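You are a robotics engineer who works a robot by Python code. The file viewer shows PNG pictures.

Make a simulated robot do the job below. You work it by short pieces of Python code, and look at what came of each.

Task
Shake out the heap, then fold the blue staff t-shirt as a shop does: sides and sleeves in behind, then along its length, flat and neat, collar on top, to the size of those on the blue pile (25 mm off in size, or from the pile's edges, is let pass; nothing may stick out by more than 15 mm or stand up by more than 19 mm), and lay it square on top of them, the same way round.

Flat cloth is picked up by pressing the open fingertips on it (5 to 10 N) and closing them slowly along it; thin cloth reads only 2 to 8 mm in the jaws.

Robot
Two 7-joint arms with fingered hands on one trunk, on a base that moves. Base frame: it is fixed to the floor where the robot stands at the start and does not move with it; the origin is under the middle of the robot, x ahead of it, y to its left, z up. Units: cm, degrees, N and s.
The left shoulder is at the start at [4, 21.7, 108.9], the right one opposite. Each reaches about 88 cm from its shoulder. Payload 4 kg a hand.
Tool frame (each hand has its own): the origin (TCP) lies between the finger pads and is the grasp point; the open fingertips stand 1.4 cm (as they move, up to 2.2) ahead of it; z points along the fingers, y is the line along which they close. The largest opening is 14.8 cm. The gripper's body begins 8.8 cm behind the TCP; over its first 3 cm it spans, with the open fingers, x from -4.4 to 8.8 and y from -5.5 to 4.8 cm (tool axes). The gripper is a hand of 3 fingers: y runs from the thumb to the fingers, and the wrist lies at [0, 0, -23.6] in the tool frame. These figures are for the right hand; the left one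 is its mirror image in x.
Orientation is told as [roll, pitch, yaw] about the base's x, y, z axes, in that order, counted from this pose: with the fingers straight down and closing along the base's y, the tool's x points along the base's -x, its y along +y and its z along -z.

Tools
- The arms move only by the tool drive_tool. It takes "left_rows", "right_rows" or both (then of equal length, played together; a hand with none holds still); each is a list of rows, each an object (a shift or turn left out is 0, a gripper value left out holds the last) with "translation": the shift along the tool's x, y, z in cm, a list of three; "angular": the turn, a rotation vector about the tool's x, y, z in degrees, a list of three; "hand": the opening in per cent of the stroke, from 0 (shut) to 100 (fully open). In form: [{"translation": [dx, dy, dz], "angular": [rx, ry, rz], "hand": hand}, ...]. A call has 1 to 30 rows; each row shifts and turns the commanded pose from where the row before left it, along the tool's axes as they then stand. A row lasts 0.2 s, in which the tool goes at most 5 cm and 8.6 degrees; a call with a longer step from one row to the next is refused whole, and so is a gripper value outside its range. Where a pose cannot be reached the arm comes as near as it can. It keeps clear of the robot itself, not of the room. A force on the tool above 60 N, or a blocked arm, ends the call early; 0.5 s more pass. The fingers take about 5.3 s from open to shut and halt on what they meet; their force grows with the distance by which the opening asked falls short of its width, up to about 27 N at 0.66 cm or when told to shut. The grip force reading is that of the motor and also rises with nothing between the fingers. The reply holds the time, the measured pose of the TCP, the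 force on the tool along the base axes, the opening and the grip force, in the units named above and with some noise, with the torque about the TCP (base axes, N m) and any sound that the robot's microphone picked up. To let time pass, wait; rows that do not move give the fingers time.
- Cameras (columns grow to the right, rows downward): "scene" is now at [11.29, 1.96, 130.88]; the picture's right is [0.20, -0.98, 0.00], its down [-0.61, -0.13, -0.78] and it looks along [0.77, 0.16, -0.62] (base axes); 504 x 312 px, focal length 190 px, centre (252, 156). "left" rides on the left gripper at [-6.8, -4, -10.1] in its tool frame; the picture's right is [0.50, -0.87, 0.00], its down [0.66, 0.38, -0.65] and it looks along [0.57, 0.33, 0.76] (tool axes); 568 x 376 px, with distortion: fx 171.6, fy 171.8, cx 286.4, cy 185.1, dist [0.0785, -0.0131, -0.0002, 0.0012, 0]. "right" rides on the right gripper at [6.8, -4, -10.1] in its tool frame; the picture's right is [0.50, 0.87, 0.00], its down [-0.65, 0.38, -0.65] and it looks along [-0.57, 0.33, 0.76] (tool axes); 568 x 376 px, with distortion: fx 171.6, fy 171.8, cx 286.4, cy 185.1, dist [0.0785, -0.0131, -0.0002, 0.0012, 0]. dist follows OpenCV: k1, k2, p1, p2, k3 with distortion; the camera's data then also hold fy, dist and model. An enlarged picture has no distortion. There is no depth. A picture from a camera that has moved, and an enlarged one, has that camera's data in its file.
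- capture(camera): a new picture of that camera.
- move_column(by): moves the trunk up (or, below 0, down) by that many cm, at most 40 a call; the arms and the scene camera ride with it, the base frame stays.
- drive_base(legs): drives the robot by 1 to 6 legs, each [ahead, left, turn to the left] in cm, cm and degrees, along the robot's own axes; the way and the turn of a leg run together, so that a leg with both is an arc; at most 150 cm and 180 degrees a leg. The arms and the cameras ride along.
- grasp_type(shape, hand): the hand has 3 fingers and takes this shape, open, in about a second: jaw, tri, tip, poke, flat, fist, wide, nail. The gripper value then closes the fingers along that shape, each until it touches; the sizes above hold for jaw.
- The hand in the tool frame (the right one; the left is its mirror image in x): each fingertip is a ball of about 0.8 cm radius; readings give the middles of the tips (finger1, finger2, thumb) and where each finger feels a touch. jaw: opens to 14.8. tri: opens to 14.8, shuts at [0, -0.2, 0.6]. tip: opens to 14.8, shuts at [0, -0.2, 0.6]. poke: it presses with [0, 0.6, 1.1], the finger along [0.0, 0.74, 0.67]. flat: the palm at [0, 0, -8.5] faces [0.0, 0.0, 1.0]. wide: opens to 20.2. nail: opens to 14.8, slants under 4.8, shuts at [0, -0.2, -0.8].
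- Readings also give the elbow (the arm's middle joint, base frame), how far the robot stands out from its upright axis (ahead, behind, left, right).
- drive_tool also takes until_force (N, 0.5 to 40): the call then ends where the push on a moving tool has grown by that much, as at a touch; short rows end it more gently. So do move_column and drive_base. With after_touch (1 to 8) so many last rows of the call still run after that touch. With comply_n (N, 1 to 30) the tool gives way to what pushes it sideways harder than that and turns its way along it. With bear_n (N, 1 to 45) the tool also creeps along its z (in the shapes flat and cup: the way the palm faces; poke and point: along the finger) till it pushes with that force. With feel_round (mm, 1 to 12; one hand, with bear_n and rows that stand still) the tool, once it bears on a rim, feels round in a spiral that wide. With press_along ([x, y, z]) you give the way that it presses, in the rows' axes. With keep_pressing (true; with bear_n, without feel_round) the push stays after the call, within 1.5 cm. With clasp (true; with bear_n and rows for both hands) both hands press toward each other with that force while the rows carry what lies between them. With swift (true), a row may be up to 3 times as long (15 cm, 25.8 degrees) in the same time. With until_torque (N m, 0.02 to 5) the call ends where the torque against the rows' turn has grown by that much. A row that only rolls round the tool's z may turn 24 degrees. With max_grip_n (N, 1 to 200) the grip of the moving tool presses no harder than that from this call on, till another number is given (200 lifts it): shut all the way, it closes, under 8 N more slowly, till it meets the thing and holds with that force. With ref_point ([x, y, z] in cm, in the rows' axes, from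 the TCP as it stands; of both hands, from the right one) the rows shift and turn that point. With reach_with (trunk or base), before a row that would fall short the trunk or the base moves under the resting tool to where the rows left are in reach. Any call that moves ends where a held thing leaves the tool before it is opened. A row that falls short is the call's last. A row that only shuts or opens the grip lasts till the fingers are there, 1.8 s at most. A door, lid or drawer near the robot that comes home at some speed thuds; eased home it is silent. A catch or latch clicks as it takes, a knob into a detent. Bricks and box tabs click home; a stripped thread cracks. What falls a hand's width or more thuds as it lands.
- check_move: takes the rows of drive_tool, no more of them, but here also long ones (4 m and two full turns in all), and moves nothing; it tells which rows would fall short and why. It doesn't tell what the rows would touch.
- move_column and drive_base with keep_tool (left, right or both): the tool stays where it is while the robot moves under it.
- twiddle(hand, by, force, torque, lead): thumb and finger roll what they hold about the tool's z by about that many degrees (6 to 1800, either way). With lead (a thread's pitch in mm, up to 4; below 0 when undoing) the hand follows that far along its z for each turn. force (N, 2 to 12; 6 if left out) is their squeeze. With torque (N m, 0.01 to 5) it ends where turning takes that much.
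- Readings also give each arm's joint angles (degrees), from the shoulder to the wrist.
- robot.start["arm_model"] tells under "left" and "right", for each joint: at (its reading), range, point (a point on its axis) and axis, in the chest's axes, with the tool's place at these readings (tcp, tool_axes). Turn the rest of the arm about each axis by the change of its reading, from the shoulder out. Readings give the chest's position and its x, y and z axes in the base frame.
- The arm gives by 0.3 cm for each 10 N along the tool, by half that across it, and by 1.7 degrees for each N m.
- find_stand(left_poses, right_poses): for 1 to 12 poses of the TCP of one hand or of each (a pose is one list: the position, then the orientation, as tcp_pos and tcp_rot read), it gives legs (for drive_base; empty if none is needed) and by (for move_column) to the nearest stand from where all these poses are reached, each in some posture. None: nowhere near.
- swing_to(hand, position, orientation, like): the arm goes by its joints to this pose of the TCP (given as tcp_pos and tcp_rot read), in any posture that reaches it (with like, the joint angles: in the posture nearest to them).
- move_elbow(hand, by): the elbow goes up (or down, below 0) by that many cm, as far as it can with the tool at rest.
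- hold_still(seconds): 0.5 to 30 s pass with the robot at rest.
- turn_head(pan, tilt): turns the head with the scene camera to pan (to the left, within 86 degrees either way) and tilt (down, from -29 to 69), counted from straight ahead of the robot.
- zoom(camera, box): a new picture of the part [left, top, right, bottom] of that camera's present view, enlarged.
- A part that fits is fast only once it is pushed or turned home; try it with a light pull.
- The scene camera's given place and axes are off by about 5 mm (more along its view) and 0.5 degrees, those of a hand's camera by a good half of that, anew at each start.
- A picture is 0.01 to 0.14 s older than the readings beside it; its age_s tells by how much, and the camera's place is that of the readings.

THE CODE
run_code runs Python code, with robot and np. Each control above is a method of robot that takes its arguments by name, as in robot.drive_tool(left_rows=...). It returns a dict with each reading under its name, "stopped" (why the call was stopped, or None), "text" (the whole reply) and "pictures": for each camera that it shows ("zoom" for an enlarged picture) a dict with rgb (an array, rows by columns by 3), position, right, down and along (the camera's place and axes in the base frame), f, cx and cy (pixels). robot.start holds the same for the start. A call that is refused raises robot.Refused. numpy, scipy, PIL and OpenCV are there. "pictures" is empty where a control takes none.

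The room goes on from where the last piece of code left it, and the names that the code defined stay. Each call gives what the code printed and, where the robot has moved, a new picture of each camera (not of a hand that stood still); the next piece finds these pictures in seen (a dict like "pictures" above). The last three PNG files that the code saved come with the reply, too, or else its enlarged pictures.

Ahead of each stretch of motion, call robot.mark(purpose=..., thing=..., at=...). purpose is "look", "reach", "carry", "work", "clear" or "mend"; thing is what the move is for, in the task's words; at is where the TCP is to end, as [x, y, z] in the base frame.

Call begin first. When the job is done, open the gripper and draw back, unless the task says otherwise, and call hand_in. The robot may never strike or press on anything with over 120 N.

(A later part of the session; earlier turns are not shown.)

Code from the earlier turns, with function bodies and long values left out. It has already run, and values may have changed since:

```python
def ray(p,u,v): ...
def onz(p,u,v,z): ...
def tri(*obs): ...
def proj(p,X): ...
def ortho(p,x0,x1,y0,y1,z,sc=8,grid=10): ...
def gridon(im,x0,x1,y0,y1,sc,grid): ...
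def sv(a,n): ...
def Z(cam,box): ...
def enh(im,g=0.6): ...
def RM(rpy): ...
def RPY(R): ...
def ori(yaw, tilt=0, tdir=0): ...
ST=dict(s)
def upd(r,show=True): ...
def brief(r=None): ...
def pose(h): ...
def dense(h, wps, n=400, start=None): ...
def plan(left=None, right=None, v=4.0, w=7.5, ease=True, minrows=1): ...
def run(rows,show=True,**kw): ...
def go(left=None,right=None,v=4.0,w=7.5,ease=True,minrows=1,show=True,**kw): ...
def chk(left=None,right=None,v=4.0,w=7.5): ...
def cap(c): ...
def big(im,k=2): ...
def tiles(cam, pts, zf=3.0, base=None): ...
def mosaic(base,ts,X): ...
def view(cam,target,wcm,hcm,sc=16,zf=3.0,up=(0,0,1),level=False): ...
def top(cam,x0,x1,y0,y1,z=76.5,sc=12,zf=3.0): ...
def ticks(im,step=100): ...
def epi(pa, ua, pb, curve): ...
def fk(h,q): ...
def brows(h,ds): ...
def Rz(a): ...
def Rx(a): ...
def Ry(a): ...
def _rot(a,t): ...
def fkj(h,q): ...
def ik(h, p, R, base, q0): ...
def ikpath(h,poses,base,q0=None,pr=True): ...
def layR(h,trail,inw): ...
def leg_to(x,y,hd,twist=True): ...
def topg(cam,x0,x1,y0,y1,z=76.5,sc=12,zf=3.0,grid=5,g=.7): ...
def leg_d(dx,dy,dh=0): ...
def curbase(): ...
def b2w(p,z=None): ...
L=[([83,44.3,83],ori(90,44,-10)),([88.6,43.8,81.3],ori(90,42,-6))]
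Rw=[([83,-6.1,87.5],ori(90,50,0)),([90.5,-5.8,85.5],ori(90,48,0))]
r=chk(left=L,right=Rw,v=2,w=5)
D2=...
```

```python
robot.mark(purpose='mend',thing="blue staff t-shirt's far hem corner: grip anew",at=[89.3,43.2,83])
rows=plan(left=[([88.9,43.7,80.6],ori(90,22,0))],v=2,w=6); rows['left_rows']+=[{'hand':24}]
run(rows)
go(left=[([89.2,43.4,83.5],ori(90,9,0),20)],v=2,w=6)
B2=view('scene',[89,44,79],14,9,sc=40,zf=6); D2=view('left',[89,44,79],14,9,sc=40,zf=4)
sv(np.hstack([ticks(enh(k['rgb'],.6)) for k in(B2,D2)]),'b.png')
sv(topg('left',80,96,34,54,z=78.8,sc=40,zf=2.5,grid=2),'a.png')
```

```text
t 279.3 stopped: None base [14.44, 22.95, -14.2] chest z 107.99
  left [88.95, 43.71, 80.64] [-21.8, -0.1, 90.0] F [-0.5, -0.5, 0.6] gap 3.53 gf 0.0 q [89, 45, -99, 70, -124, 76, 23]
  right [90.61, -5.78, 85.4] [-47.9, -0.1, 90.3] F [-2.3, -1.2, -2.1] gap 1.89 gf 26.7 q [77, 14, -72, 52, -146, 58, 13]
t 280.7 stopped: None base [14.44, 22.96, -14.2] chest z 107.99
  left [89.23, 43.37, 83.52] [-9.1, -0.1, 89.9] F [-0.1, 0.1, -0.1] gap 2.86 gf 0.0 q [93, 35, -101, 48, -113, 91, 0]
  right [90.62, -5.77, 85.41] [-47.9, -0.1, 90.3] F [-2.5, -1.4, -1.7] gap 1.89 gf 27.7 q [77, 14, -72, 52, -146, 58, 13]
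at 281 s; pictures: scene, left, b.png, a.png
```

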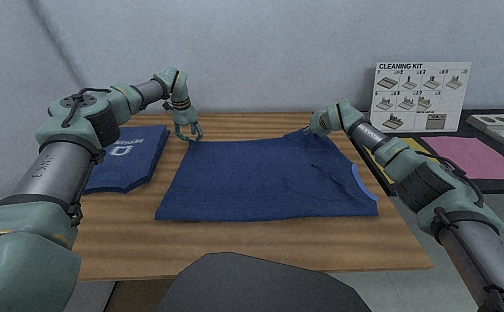

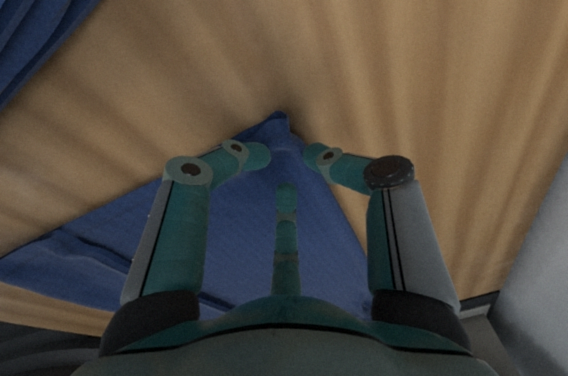

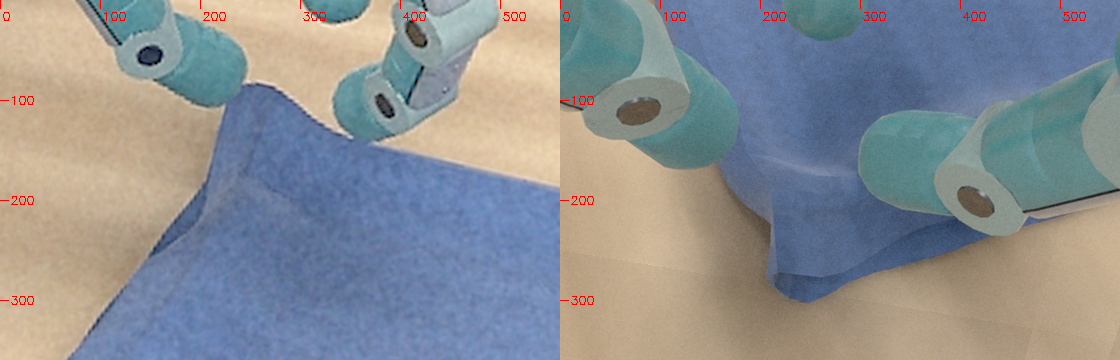

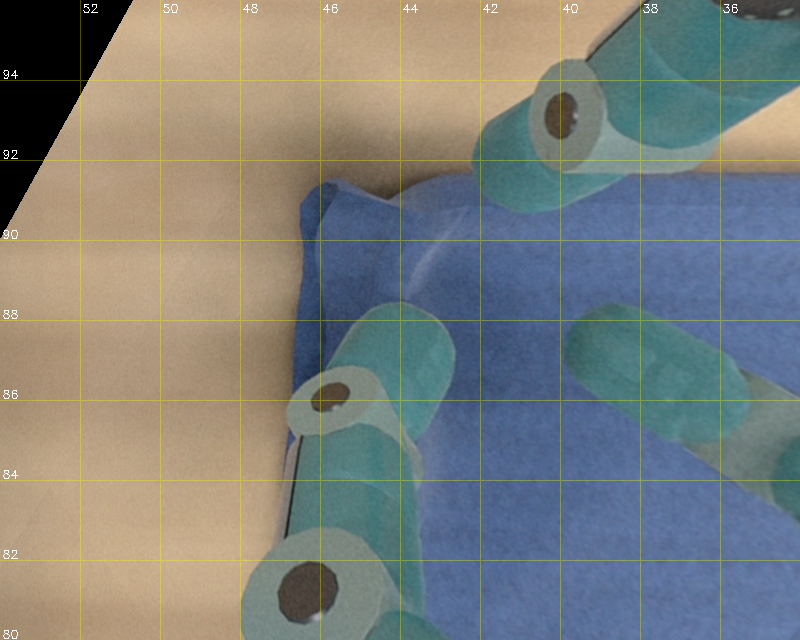

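```python
print(tri((B2,255,85),(D2,240,275)))
RLh=ori(90,9,0)
robot.mark(purpose='reach',thing="blue staff t-shirt's far hem corner",at=[90.3,43.8,80.2])
L=[([90.3,43.8,82.3],RLh,19),([90.3,43.8,80.15],RLh,19)]
r=chk(left=L,v=1.5)
if 'every row' in r['text']:
    go(left=L,v=1.5)
    sv(big(enh(Z('left',[220,100,360,200])['rgb'],.55)),'a.png')
```

```text
(array([91.05, 45.8 , 79.98]), [0.4, 0.4])
5 rows: every row is in reach
left fingertips at the last pose, as now bent (base frame): [[89.2, 45.7, 79.4], [89.3, 41.8, 79.4], [92.6, 43.8, 79.9]]
t 283.0 stopped: None base [14.44, 22.95, -14.2] chest z 107.99
  left [90.25, 43.81, 80.14] [-9.0, -0.1, 90.1] F [-0.2, 0.0, 1.1] gap 2.75 gf 0.0 q [89, 32, -100, 40, -112, 88, -3]
  right [90.54, -5.76, 85.41] [-47.9, -0.1, 90.3] F [-1.9, -1.2, -2.4] gap 1.89 gf 27.2 q [77, 14, -72, 53, -146, 58, 14]
at 283 s; pictures: scene, left, a.png
```

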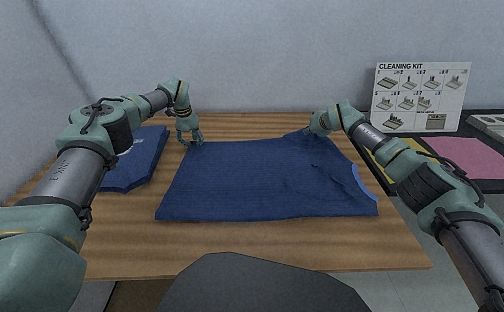

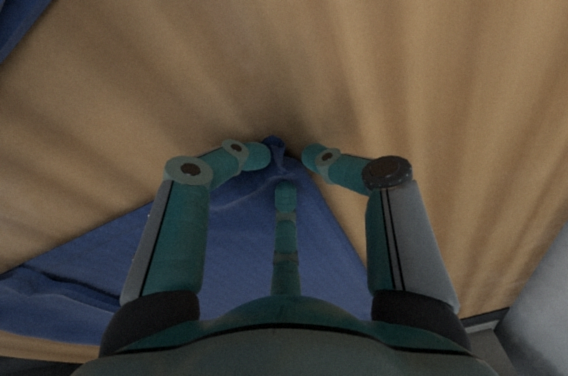

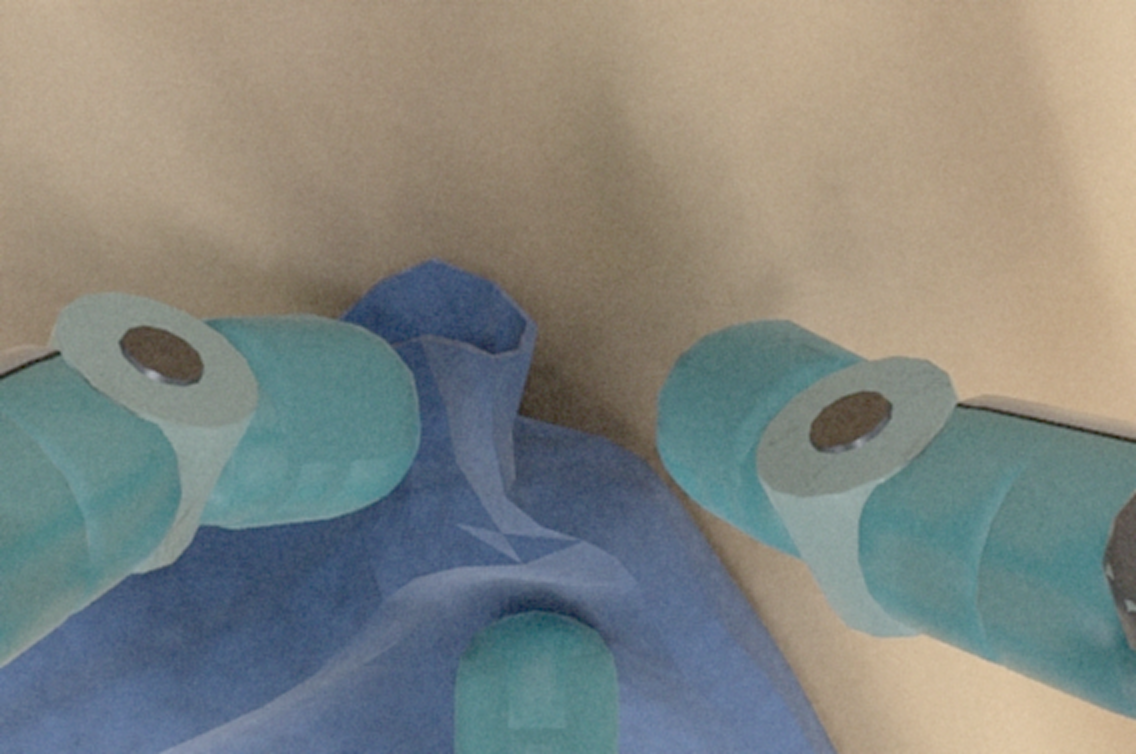

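```python
L=[([90.3,42.8,82.0],RLh,17),([90.5,40.3,81.6],RLh,17),([90.6,40.2,79.95],RLh,17)]
r=chk(left=L,v=1.5)
go(left=L,v=1.5)
a=Z('left',[220,100,360,200])
upd(robot.drive_tool(left_rows=[{'translation':[0,0,0.25],'hand':8},{'translation':[0,0,0.2],'hand':0},{'hand':0}])); print(ST['left_fingertips'])
b=Z('left',[220,100,360,200])
sv(np.hstack([enh(a['rgb'],.55),enh(b['rgb'],.55)]),'a.png')
```

```text
6 rows: every row is in reach
left fingertips at the last pose, as now bent (base frame): [[89.6, 42.1, 79.2], [89.6, 38.3, 79.2], [92.8, 40.2, 79.7]]
t 284.7 stopped: None base [14.44, 22.96, -14.2] chest z 107.99
  left [90.64, 40.23, 80.05] [-9.0, -0.1, 90.0] F [-0.3, -0.1, 1.3] gap 2.48 gf 0.1 q [89, 28, -100, 37, -112, 88, -2]
  right [90.54, -5.75, 85.41] [-47.9, -0.1, 90.3] F [-2.0, -1.4, -2.3] gap 1.89 gf 26.9 q [77, 14, -72, 53, -146, 58, 14]
t 286.2 stopped: None base [14.44, 22.95, -14.2] chest z 107.99
  left [90.67, 40.16, 79.82] [-9.0, 0.1, 90.0] F [-1.2, -1.2, 5.6] gap 0.0 gf 0.0 q [88, 27, -100, 36, -111, 88, -2]
  right [90.5, -5.8, 85.42] [-47.9, -0.1, 90.3] F [-2.2, -1.3, -2.4] gap 1.89 gf 27.2 q [77, 14, -72, 53, -146, 58, 13]
[[-0.79, 0.38, 0.62], [0.99, 0.54, 0.63], [0.01, -0.52, 0.68]]
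at 287 s; pictures: scene, left, a.png
```

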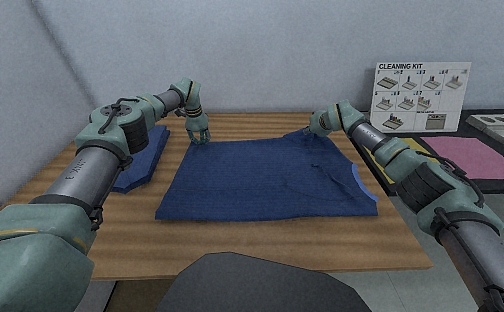

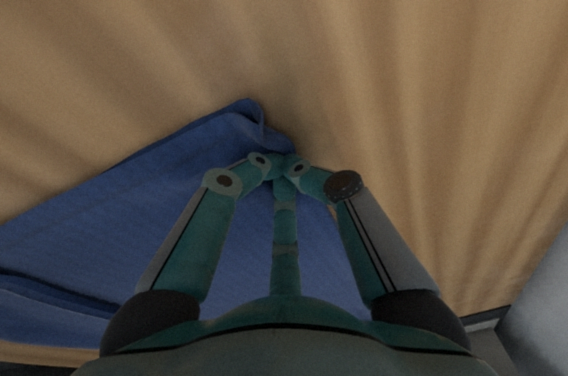

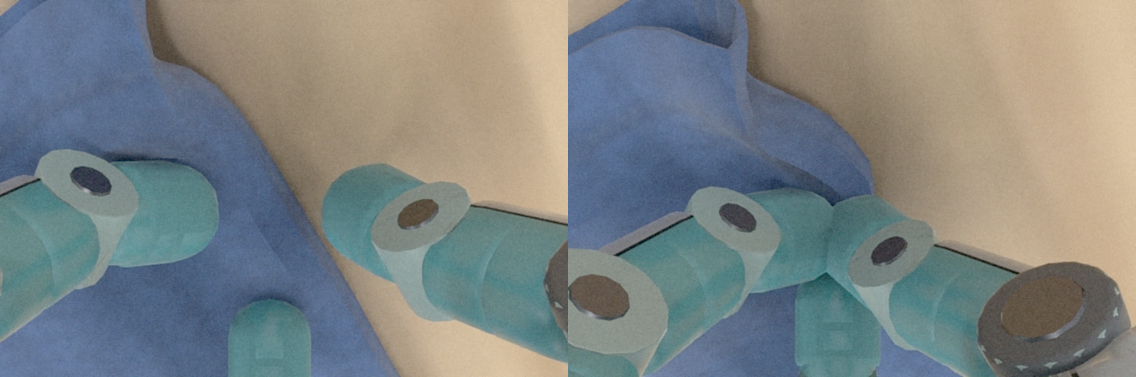

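```python
upd(robot.drive_tool(left_rows=[{'translation':[0,0,-1.5],'hand':19}]),False)
go(left=[([90.2,44.2,82.6],RLh,19)],v=1.5)
B2=view('scene',[90,44,79],14,9,sc=40,zf=6); D2=view('left',[90,44,79],14,9,sc=40,zf=4)
sv(np.hstack([ticks(enh(k['rgb'],.6)) for k in(B2,D2)]),'b.png')
sv(topg('left',80,96,34,54,z=79.5,sc=40,zf=2.5,grid=2),'a.png')
```

```text
t 289.5 stopped: None base [14.44, 22.96, -14.2] chest z 107.99
  left [90.18, 44.19, 82.67] [-8.9, 0.0, 90.0] F [-0.4, -0.5, 0.0] gap 2.75 gf 0.0 q [92, 33, -101, 42, -112, 91, -4]
  right [90.55, -5.75, 85.4] [-47.9, -0.1, 90.3] F [-1.6, -1.8, -2.4] gap 1.89 gf 26.7 q [77, 14, -72, 53, -146, 58, 13]
at 290 s; pictures: scene, left, b.png, a.png
```

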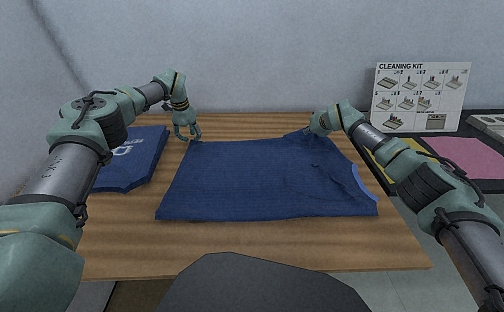

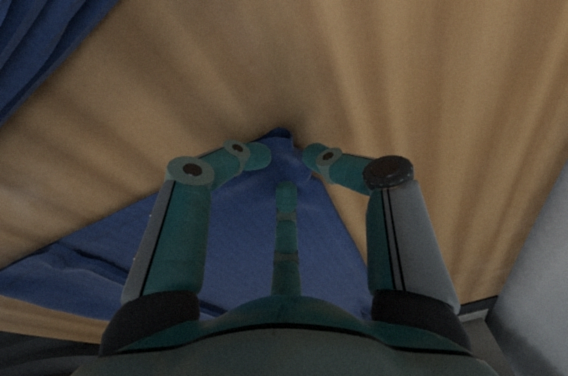

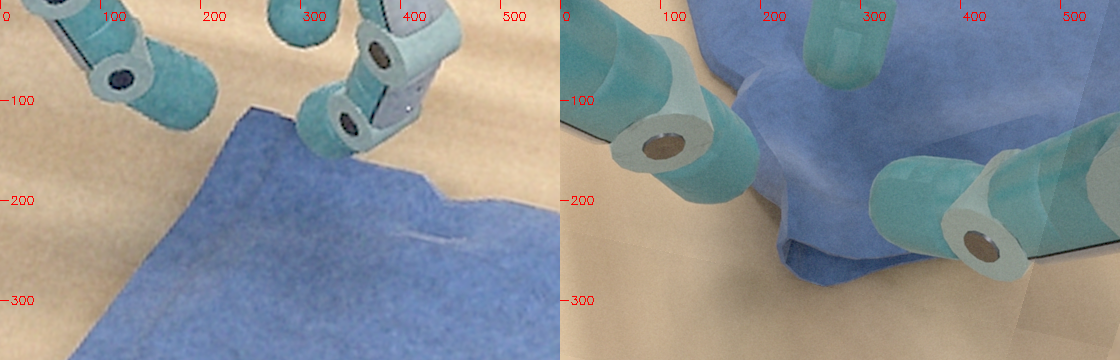

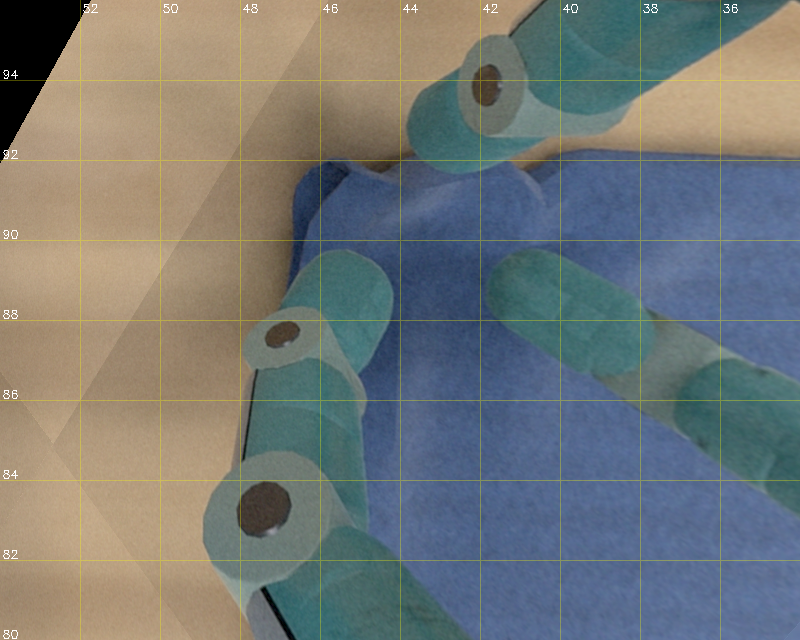

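```python
RLh=ori(90,10,0)
L=[([90.9,43.9,82],RLh,19),([90.9,43.9,80.1],RLh,19)]
r=chk(left=L,v=1.5)
go(left=L,v=1.5)
a=Z('left',[220,100,360,200])
upd(robot.drive_tool(left_rows=[{'translation':[0,0.2,0.15],'hand':8},{'translation':[0,0.2,0.1],'hand':0},{'hand':0},{'hand':0}])); print(ST['left_fingertips'])
b=Z('left',[220,100,360,200])
sv(np.hstack([enh(a['rgb'],.55),enh(b['rgb'],.55)]),'a.png')
```

```text
4 rows: every row is in reach
left fingertips at the last pose, as now bent (base frame): [[90.0, 45.8, 79.3], [90.1, 42.1, 79.3], [93.2, 43.9, 79.9]]
t 290.8 stopped: None base [14.44, 22.96, -14.2] chest z 107.99
  left [90.98, 43.95, 80.11] [-10.0, 0.2, 90.0] F [-0.8, -0.1, 0.8] gap 2.75 gf 0.0 q [89, 32, -100, 38, -111, 87, -4]
  right [90.55, -5.74, 85.41] [-47.9, -0.1, 90.3] F [-1.4, -1.7, -2.7] gap 1.89 gf 26.7 q [77, 14, -72, 53, -146, 58, 14]
t 292.2 stopped: None base [14.44, 22.96, -14.2] chest z 107.99
  left [90.54, 43.88, 79.97] [-10.2, 0.1, 90.0] F [-0.4, 0.0, 3.9] gap 0.0 gf 5.0 q [89, 33, -100, 41, -112, 86, -2]
  right [90.51, -5.77, 85.43] [-47.9, -0.1, 90.3] F [-1.4, -1.7, -2.9] gap 1.89 gf 27.0 q [77, 14, -72, 53, -146, 58, 13]
[[-0.97, 0.45, 0.85], [0.81, 0.52, 0.81], [-0.04, -0.93, 0.85]]
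at 293 s; pictures: scene, left, a.png
```

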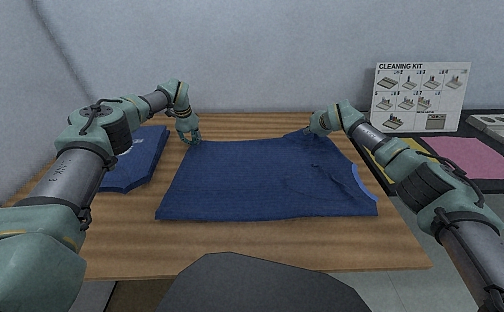

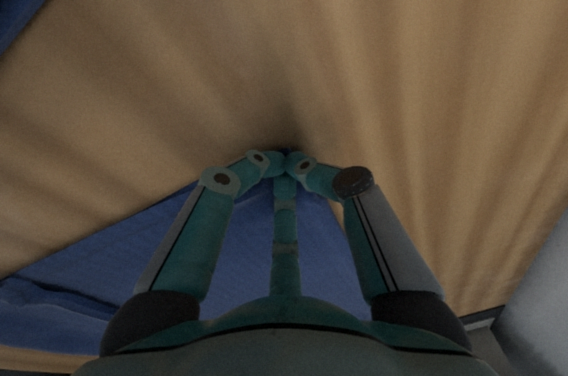

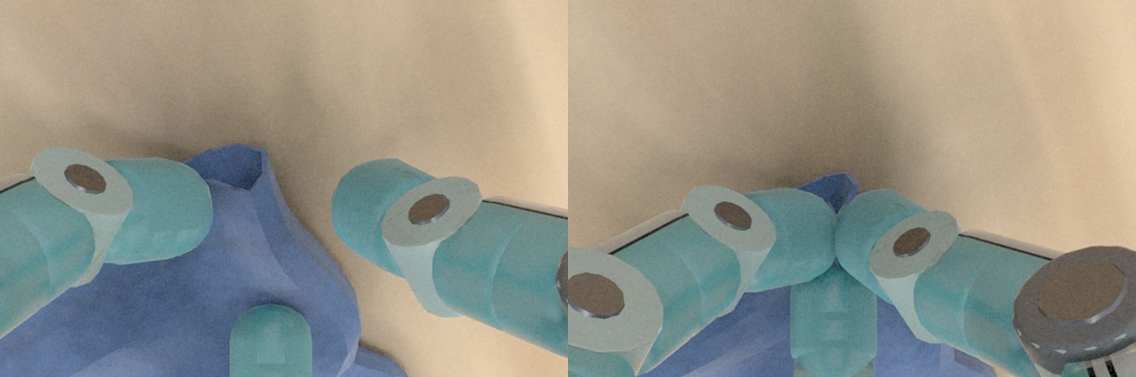

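```python
robot.mark(purpose='work',thing='blue staff t-shirt: fold the far side and sleeve in',at=[87.5,44,83])
go(left=[([89.8,43.9,81.6],ori(90,18,0)),([87.5,44,83],ori(90,32,0))],right=[([89,-5.9,86],None),([85.5,-6,87],ori(90,50,0))],v=1.6,w=6)
print(ST['left_fingertips'])
D2=view('left',[85,44,80],20,15,sc=40,zf=2.5); sv(ticks(enh(D2['rgb'],.55)),'a.png')
B2=view('scene',[86,40,80],24,12,sc=40,zf=6); sv(ticks(enh(B2['rgb'],.6)),'b.png')
```

```text
t 294.6 stopped: None base [14.44, 22.95, -14.2] chest z 107.99
  left [87.45, 44.08, 82.78] [-31.9, 0.2, 90.2] F [0.2, -0.4, 0.2] gap 0.0 gf 26.5 q [90, 52, -100, 87, -137, 72, 39]
  right [85.53, -5.94, 86.99] [-49.7, 0.1, 90.1] F [-1.5, -1.0, -1.4] gap 1.89 gf 27.3 q [76, 24, -74, 75, -155, 66, 24]
[[-0.7, 0.48, 0.65], [0.7, 0.58, 0.66], [-0.1, -0.64, 0.65]]
at 295 s; pictures: scene, right, left, a.png, b.png
```

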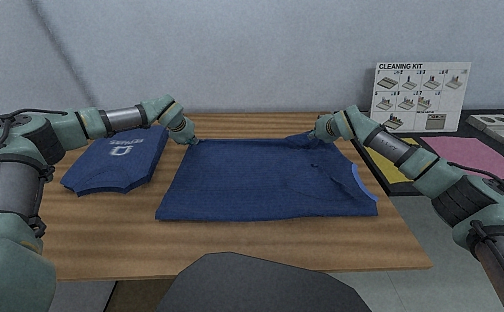

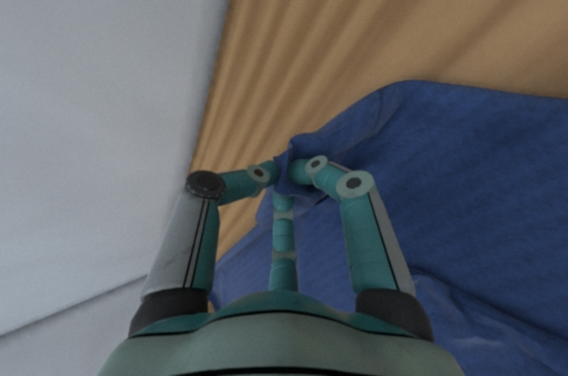

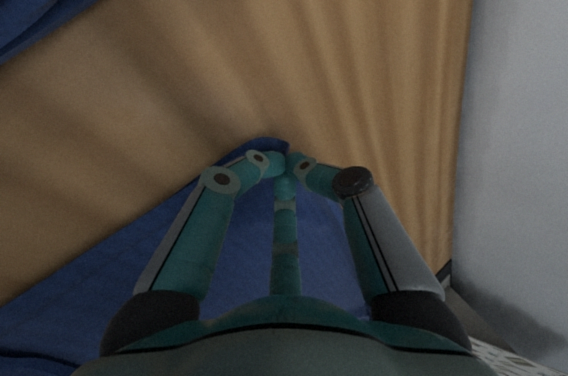

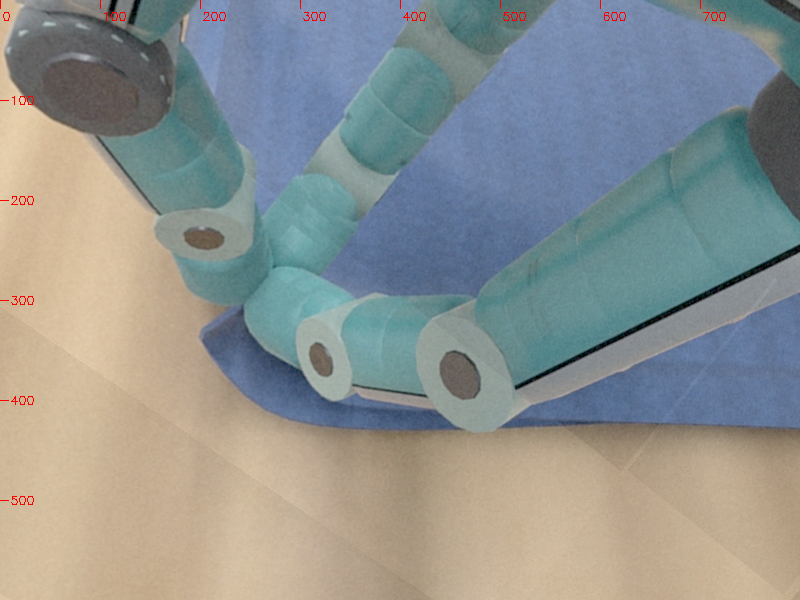

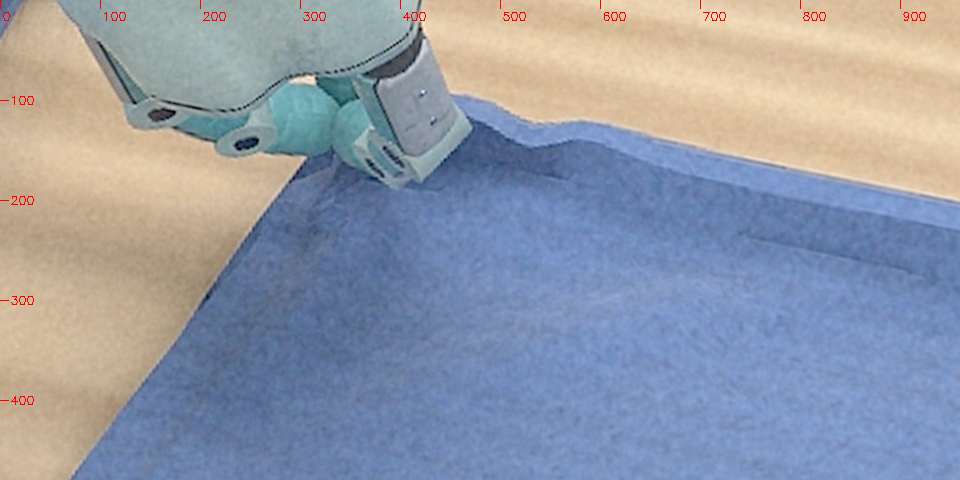

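```python
L=[([83,44,84.2],ori(90,40,-4)),([78,44,83.8],ori(90,42,-8)),([74.5,44,82.6],ori(90,40,-10))]
Rw=[([80.5,-6.2,87.8],ori(90,48,0)),([75.5,-6.2,86.5],ori(90,46,0)),([72,-6.2,84.3],ori(90,42,0))]
r=chk(left=L,right=Rw,v=2,w=5)
if 'every row' in r['text']:
    go(left=L,right=Rw,v=2,w=5)
    sv(topg('scene',45,102,-28,58,z=78.8,sc=14,zf=3),'a.png')
    sv(np.hstack([topg('left',64,92,22,52,z=78.6,sc=20,zf=2,grid=2),topg('right',64,92,-22,8,z=78.6,sc=20,zf=2,grid=2)]),'b.png')
```

```text
9 rows: every row is in reach
left fingertips at the last pose, as now bent (base frame): [[74.7, 44.6, 81.6], [74.5, 43.2, 81.7], [75.6, 43.9, 82.5]]
right fingertips at the last pose, as now bent (base frame): [[71.7, -7.1, 83.7], [71.7, -5.3, 83.9], [73.0, -6.2, 84.7]]
t 298.3 stopped: None base [14.44, 22.96, -14.2] chest z 108.02
  left [74.6, 44.05, 82.56] [-39.5, 6.3, 87.4] F [0.0, -0.5, 1.1] gap 0.0 gf 27.3 q [86, 70, -100, 123, -158, 73, 62]
  right [72.01, -6.2, 84.26] [-42.2, -0.1, 89.7] F [-1.9, -1.1, -1.9] gap 1.89 gf 27.0 q [73, 38, -78, 106, -160, 83, 33]
at 302 s; pictures: scene, right, left, a.png, b.png
```

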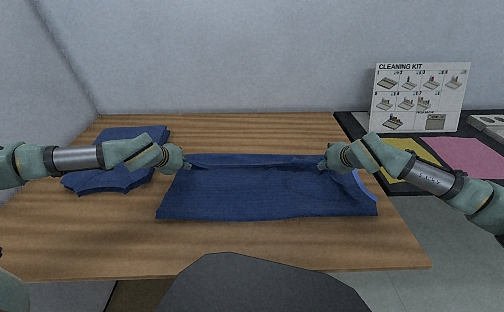

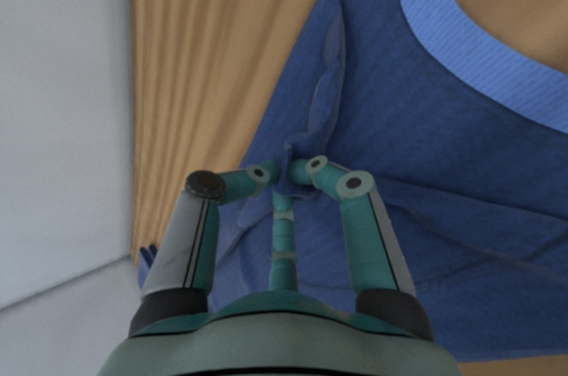

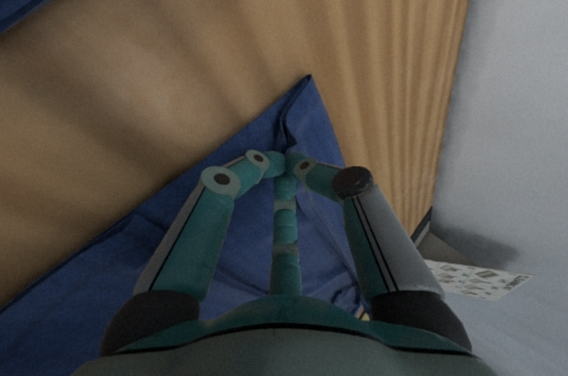

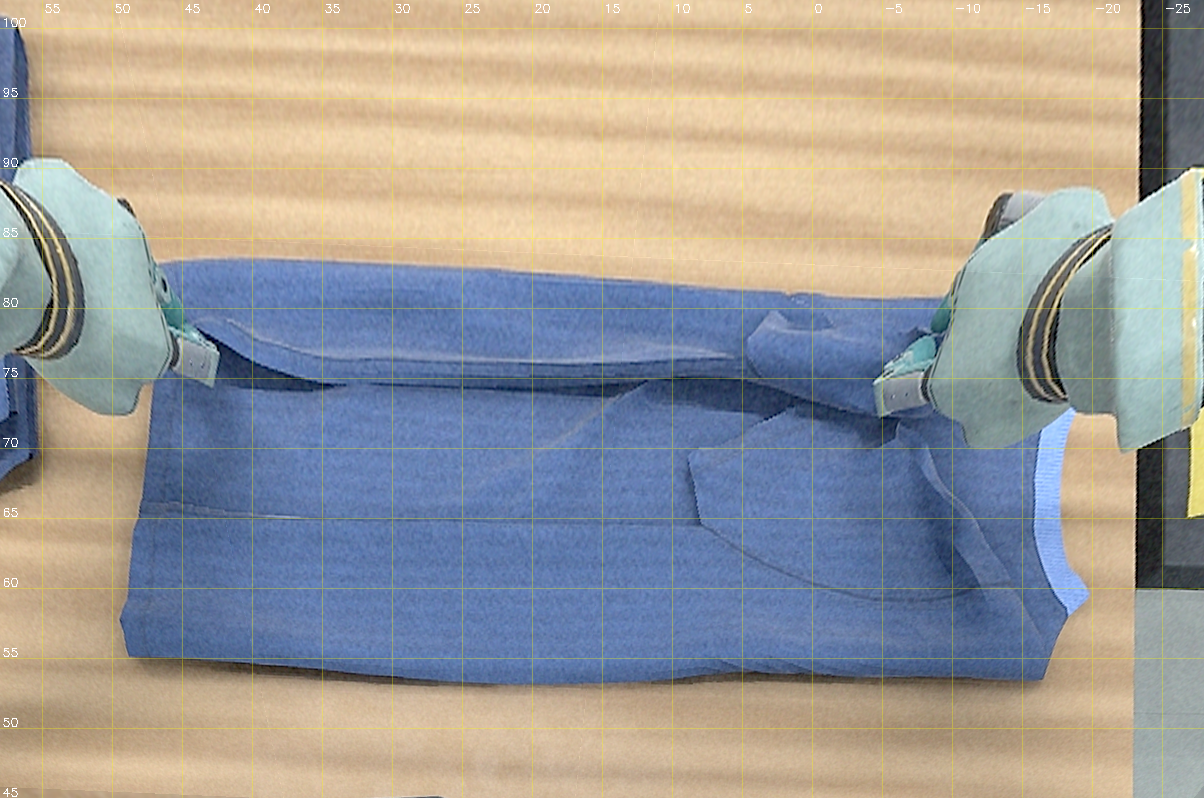

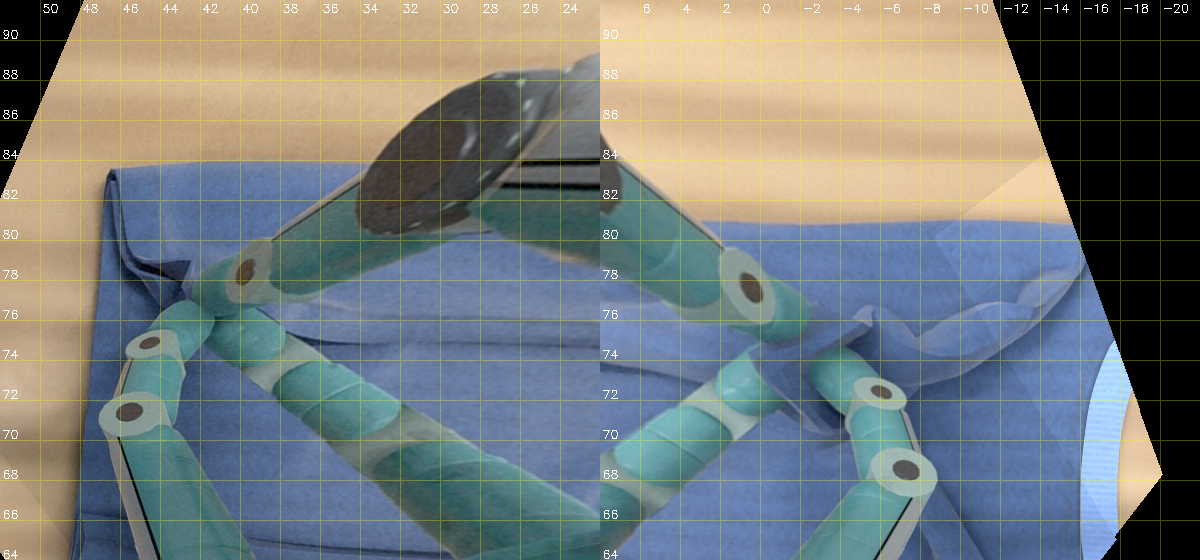

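```python
L=[([71.5,44.2,82.2],ori(90,34,-10)),([69,44.3,81.5],ori(90,28,-10))]
Rw=[([70.7,-6.2,83.5],ori(90,38,0)),([69.5,-6.2,82.3],ori(90,34,0))]
r=chk(left=L,right=Rw,v=1.5,w=4)
if 'every row' in r['text']:
    go(left=L,right=Rw,v=1.5,w=4)
    sv(topg('scene',45,102,-28,58,z=78.8,sc=14,zf=3),'a.png')
    sv(np.hstack([topg('left',60,88,22,52,z=78.6,sc=20,zf=2,grid=2),topg('right',60,88,-22,8,z=78.6,sc=20,zf=2,grid=2)]),'b.png')
```

```text
6 rows: every row is in reach
left fingertips at the last pose, as now bent (base frame): [[68.9, 44.9, 80.6], [68.8, 43.5, 80.7], [69.9, 44.2, 81.2]]
right fingertips at the last pose, as now bent (base frame): [[69.1, -7.1, 81.8], [69.2, -5.3, 81.9], [70.5, -6.2, 82.6]]
t 303.5 stopped: None base [14.44, 22.95, -14.2] chest z 108.02
  left [69.01, 44.24, 81.53] [-28.0, 4.6, 89.0] F [0.1, -0.2, 0.7] gap 0.0 gf 26.7 q [89, 70, -101, 128, -148, 82, 56]
  right [69.48, -6.15, 82.3] [-34.0, -0.2, 90.2] F [-1.5, -1.0, -1.1] gap 1.89 gf 26.5 q [75, 38, -79, 106, -154, 87, 29]
at 304 s; pictures: scene, right, left, a.png, b.png
```

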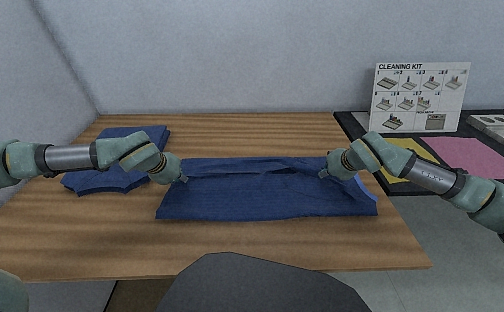

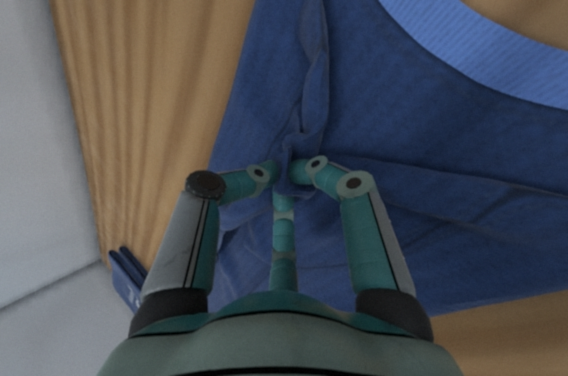

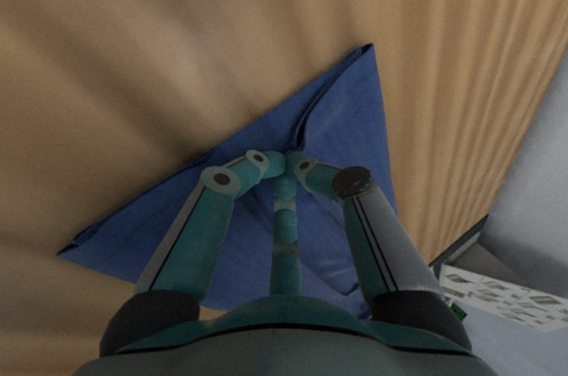

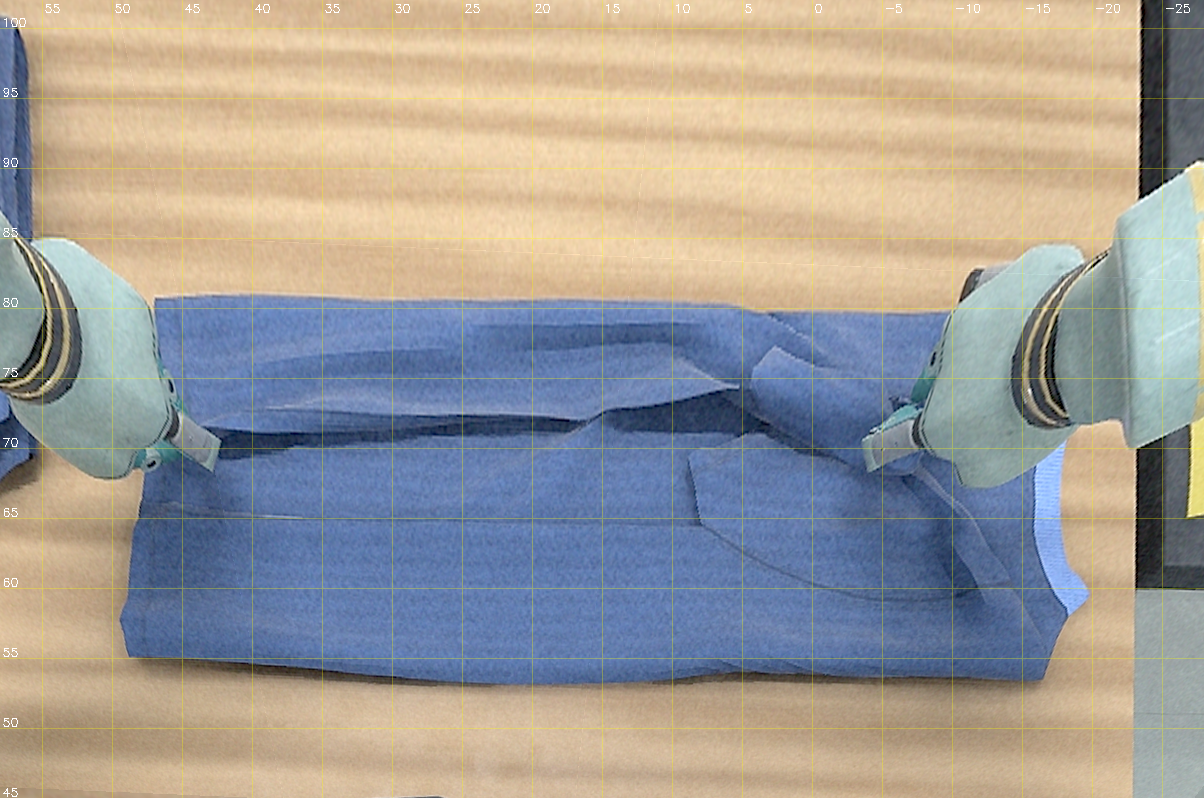

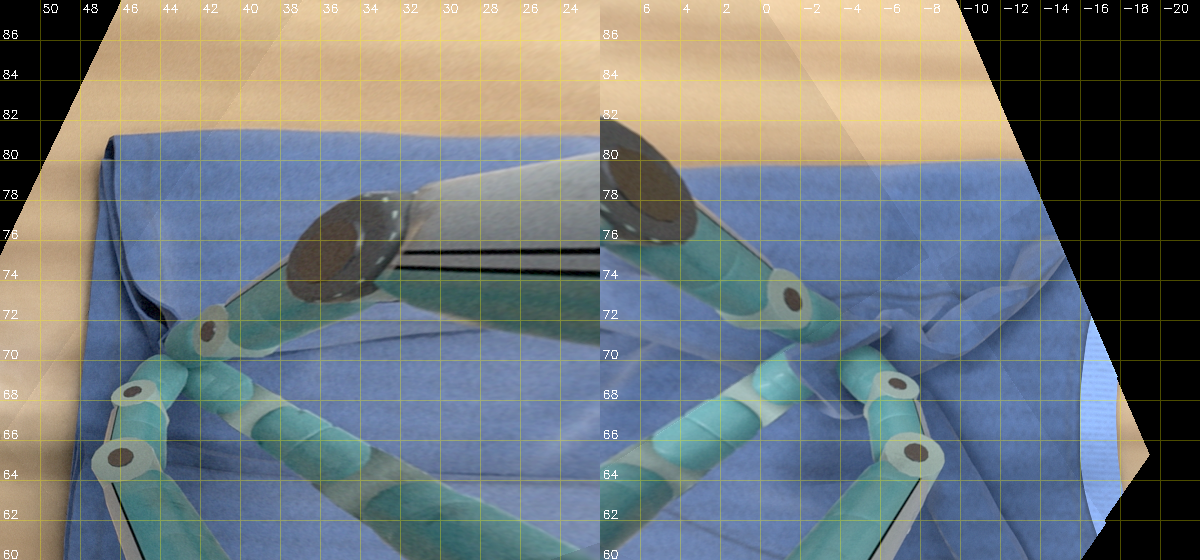

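```python
rows=plan(left=[([68.3,44.4,80.6],ori(90,26,-10))],right=[([69.3,-6.2,81.7],ori(90,32,0))],v=1.2,ease=False)
rows['left_rows']+=[{'hand':16}]; rows['right_rows']+=[{'hand':24}]
run(rows)
robot.mark(purpose='clear',thing='blue staff t-shirt',at=[67,46,92])
L=[([66.8,44.6,82.5],ori(90,20,-10)),([67,46,92],ori(90,0,0),25)]
Rw=[([66.8,-6.2,83.7],ori(90,26,0)),([68,-6,92],ori(90,5,0),25)]
r=chk(left=L,right=Rw,v=2.5)
go(left=L,right=Rw,v=2.5)
sv(topg('scene',45,90,-28,58,z=78.8,sc=14,zf=3),'a.png')
A=view('scene',[71,-1,80],28,16,sc=36,zf=6); sv(ticks(enh(A['rgb'],.6)),'b.png')
D=view('left',[72,0,80],24,10,sc=36,zf=6); F=view('right',[72,-3,80],24,16,sc=36,zf=3); sv(np.vstack([ticks(enh(D['rgb'],.6)),ticks(enh(F['rgb'],.6))]),'c.png')
```

```text
t 306.0 stopped: None base [14.44, 22.95, -14.2] chest z 108.02
  left [68.23, 44.43, 80.61] [-25.6, 4.6, 89.2] F [0.0, -0.8, 0.5] gap 2.39 gf 0.0 q [88, 70, -101, 128, -146, 82, 56]
  right [69.31, -6.2, 81.61] [-32.2, 0.1, 89.7] F [-0.9, -0.8, -1.7] gap 2.57 gf 0.7 q [75, 38, -80, 105, -153, 88, 29]
7 rows: every row is in reach
left fingertips at the last pose, as now bent (base frame): [[66.1, 47.6, 91.4], [66.1, 44.2, 91.4], [69.1, 45.9, 91.4]]
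right fingertips at the last pose, as now bent (base frame): [[67.1, -7.6, 91.5], [67.1, -4.4, 91.5], [70.0, -6.0, 91.7]]
t 308.2 stopped: None base [14.44, 22.95, -14.2] chest z 107.97
  left [67.05, 45.96, 92.01] [0.2, -0.2, 89.7] F [0.0, -0.1, -0.3] gap 3.65 gf 0.0 q [110, 62, -102, 107, -117, 113, 21]
  right [68.04, -5.91, 92.01] [-4.8, 0.0, 90.2] F [0.3, -0.8, -0.7] gap 3.58 gf 0.1 q [96, 27, -86, 79, -126, 114, 0]
at 308 s; pictures: scene, right, left, a.png, b.png, c.png
```

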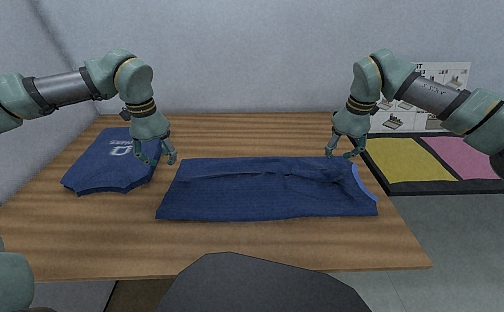

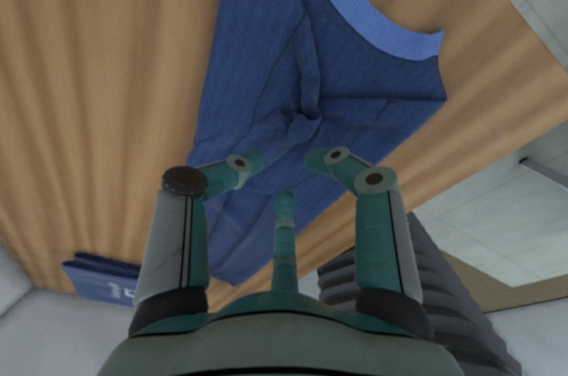

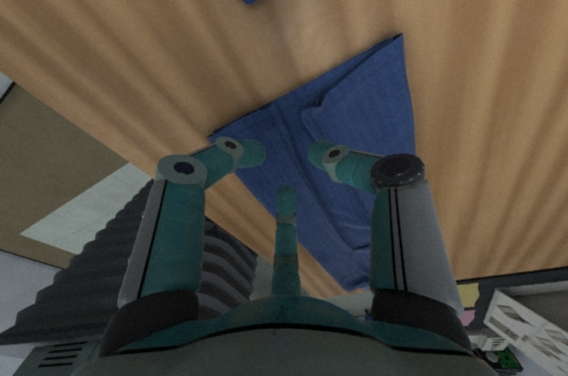

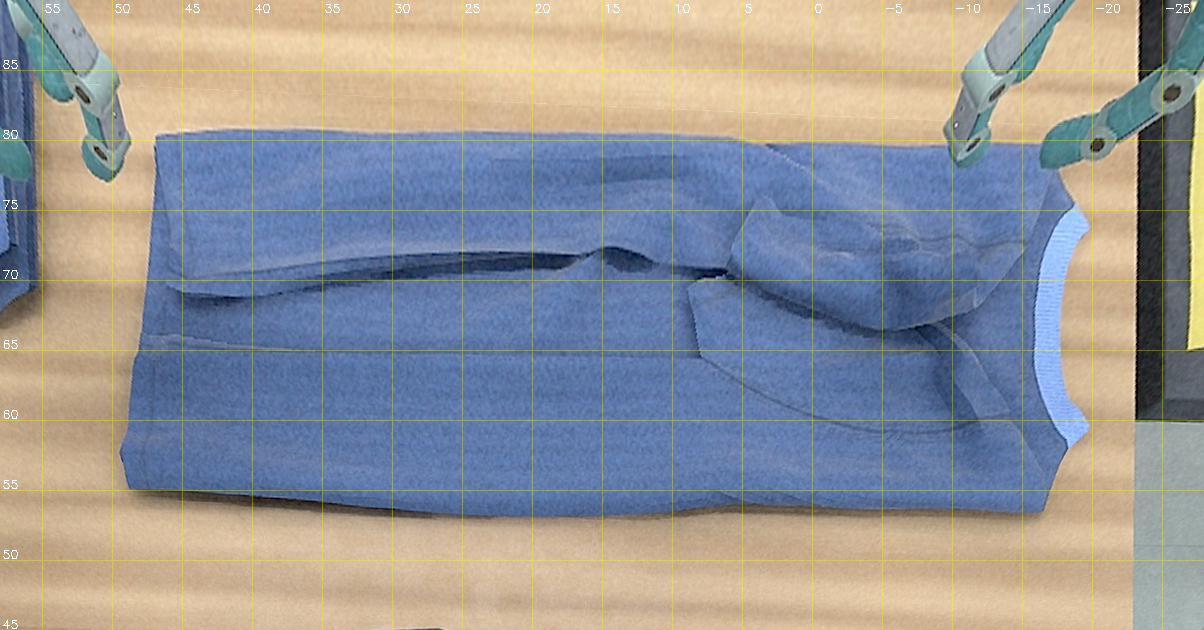

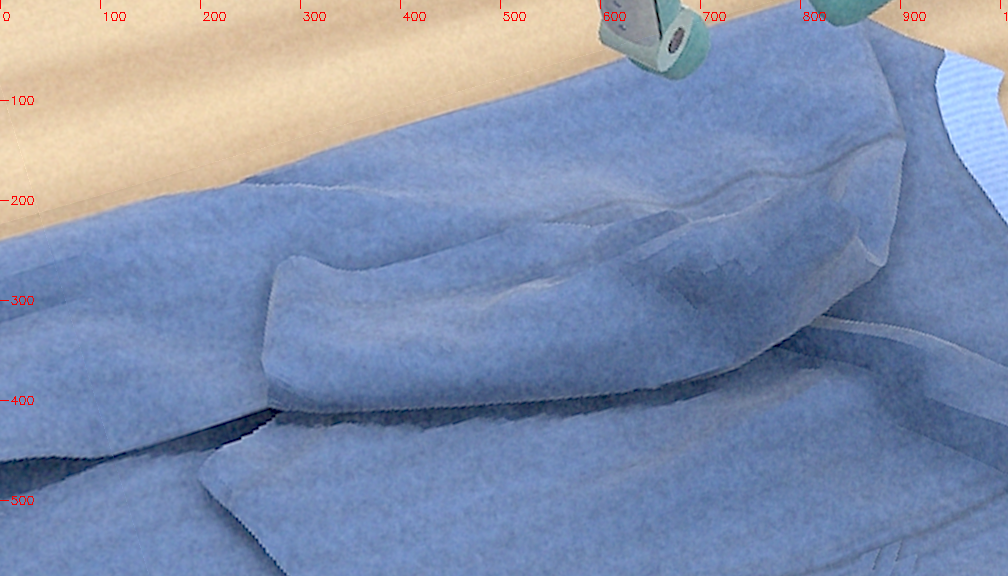

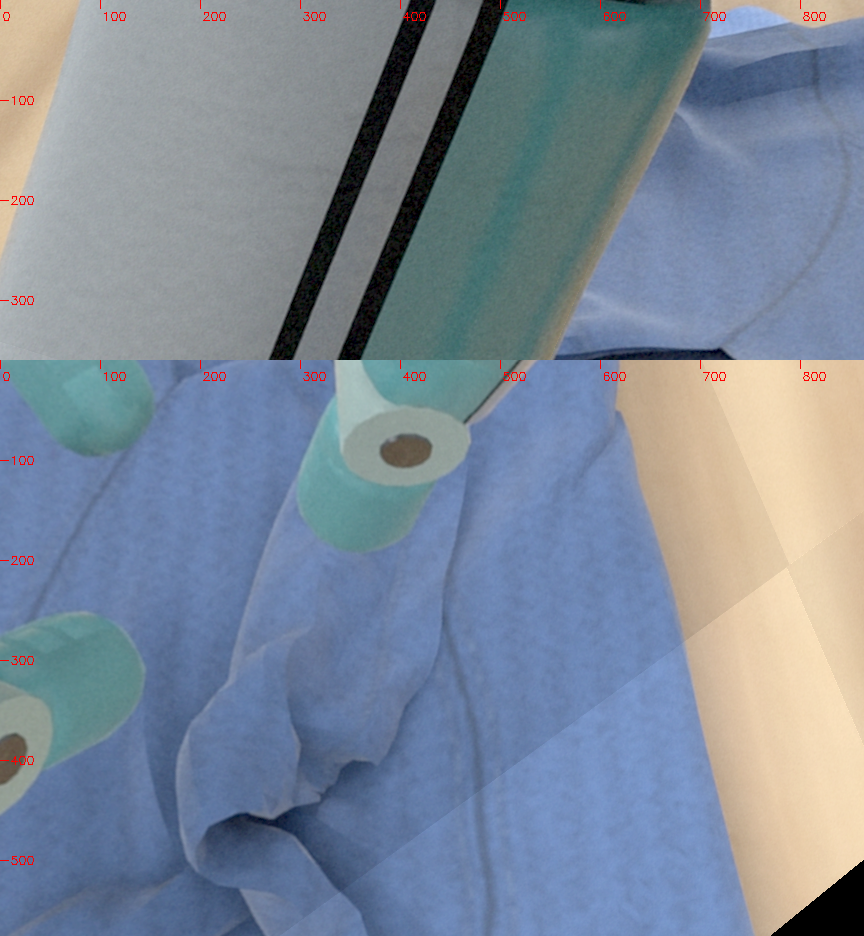

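```python
cuffA=[(290,257),(400,262),(510,228),(590,232),(672,211),(690,222)]
ridgeA=[(480,305),(560,280),(620,258),(690,225),(770,198),(800,180)]
for uv in [(377,402),(400,350),(440,290),(340,405),(322,440)]: print('cuff',uv,epi(F,uv,A,cuffA),epi(F,uv,A,ridgeA)[:2])
for uv in [(297,390),(285,320),(275,455)]: print('ridge',uv,epi(F,uv,A,ridgeA))
print('fold',epi(F,(178,430),A,[(560,395),(660,388),(750,360),(820,315)]))
sv(topg('right',60,84,-18,10,z=79.8,sc=36,zf=3,grid=2),'a.png')
```

```text
cuff (377, 402) (array([70.31, -6.4 , 80.89]), 0.0, array([686.9, 220.1])) (array([70.29, -6.33, 80.66]), 0.02)
cuff (400, 350) (array([70.99, -5.04, 80.85]), 0.02, array([632.41, 221.14])) (array([70.97, -4.6 , 79.6 ]), 0.0)
cuff (440, 290) (array([72.2 , -3.2 , 80.27]), 0.0, array([554.14, 230.21])) (array([72.3 , -2.3 , 78.18]), 0.02)
cuff (340, 405) (array([69.57, -6.33, 81.35]), 0.5, array([690., 222.])) (array([69.44, -6.59, 81.58]), 0.02)
cuff (322, 440) (array([69.36, -6.75, 81.21]), 1.46, array([690., 222.])) (array([69.01, -7.53, 82.03]), 0.02)
ridge (297, 390) (array([68.53, -6.43, 82.57]), 0.02, array([723.1 , 213.83]))
ridge (285, 320) (array([68.31, -4.73, 82.76]), 0.0, array([673.1 , 232.97]))
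ridge (275, 455) (array([68.08, -8.09, 83.2 ]), 0.0, array([786.55, 188.07]))
fold (array([65.27, -6.61, 80.68]), 0.02, array([786.21, 336.72]))
at 308 s; pictures: a.png
```

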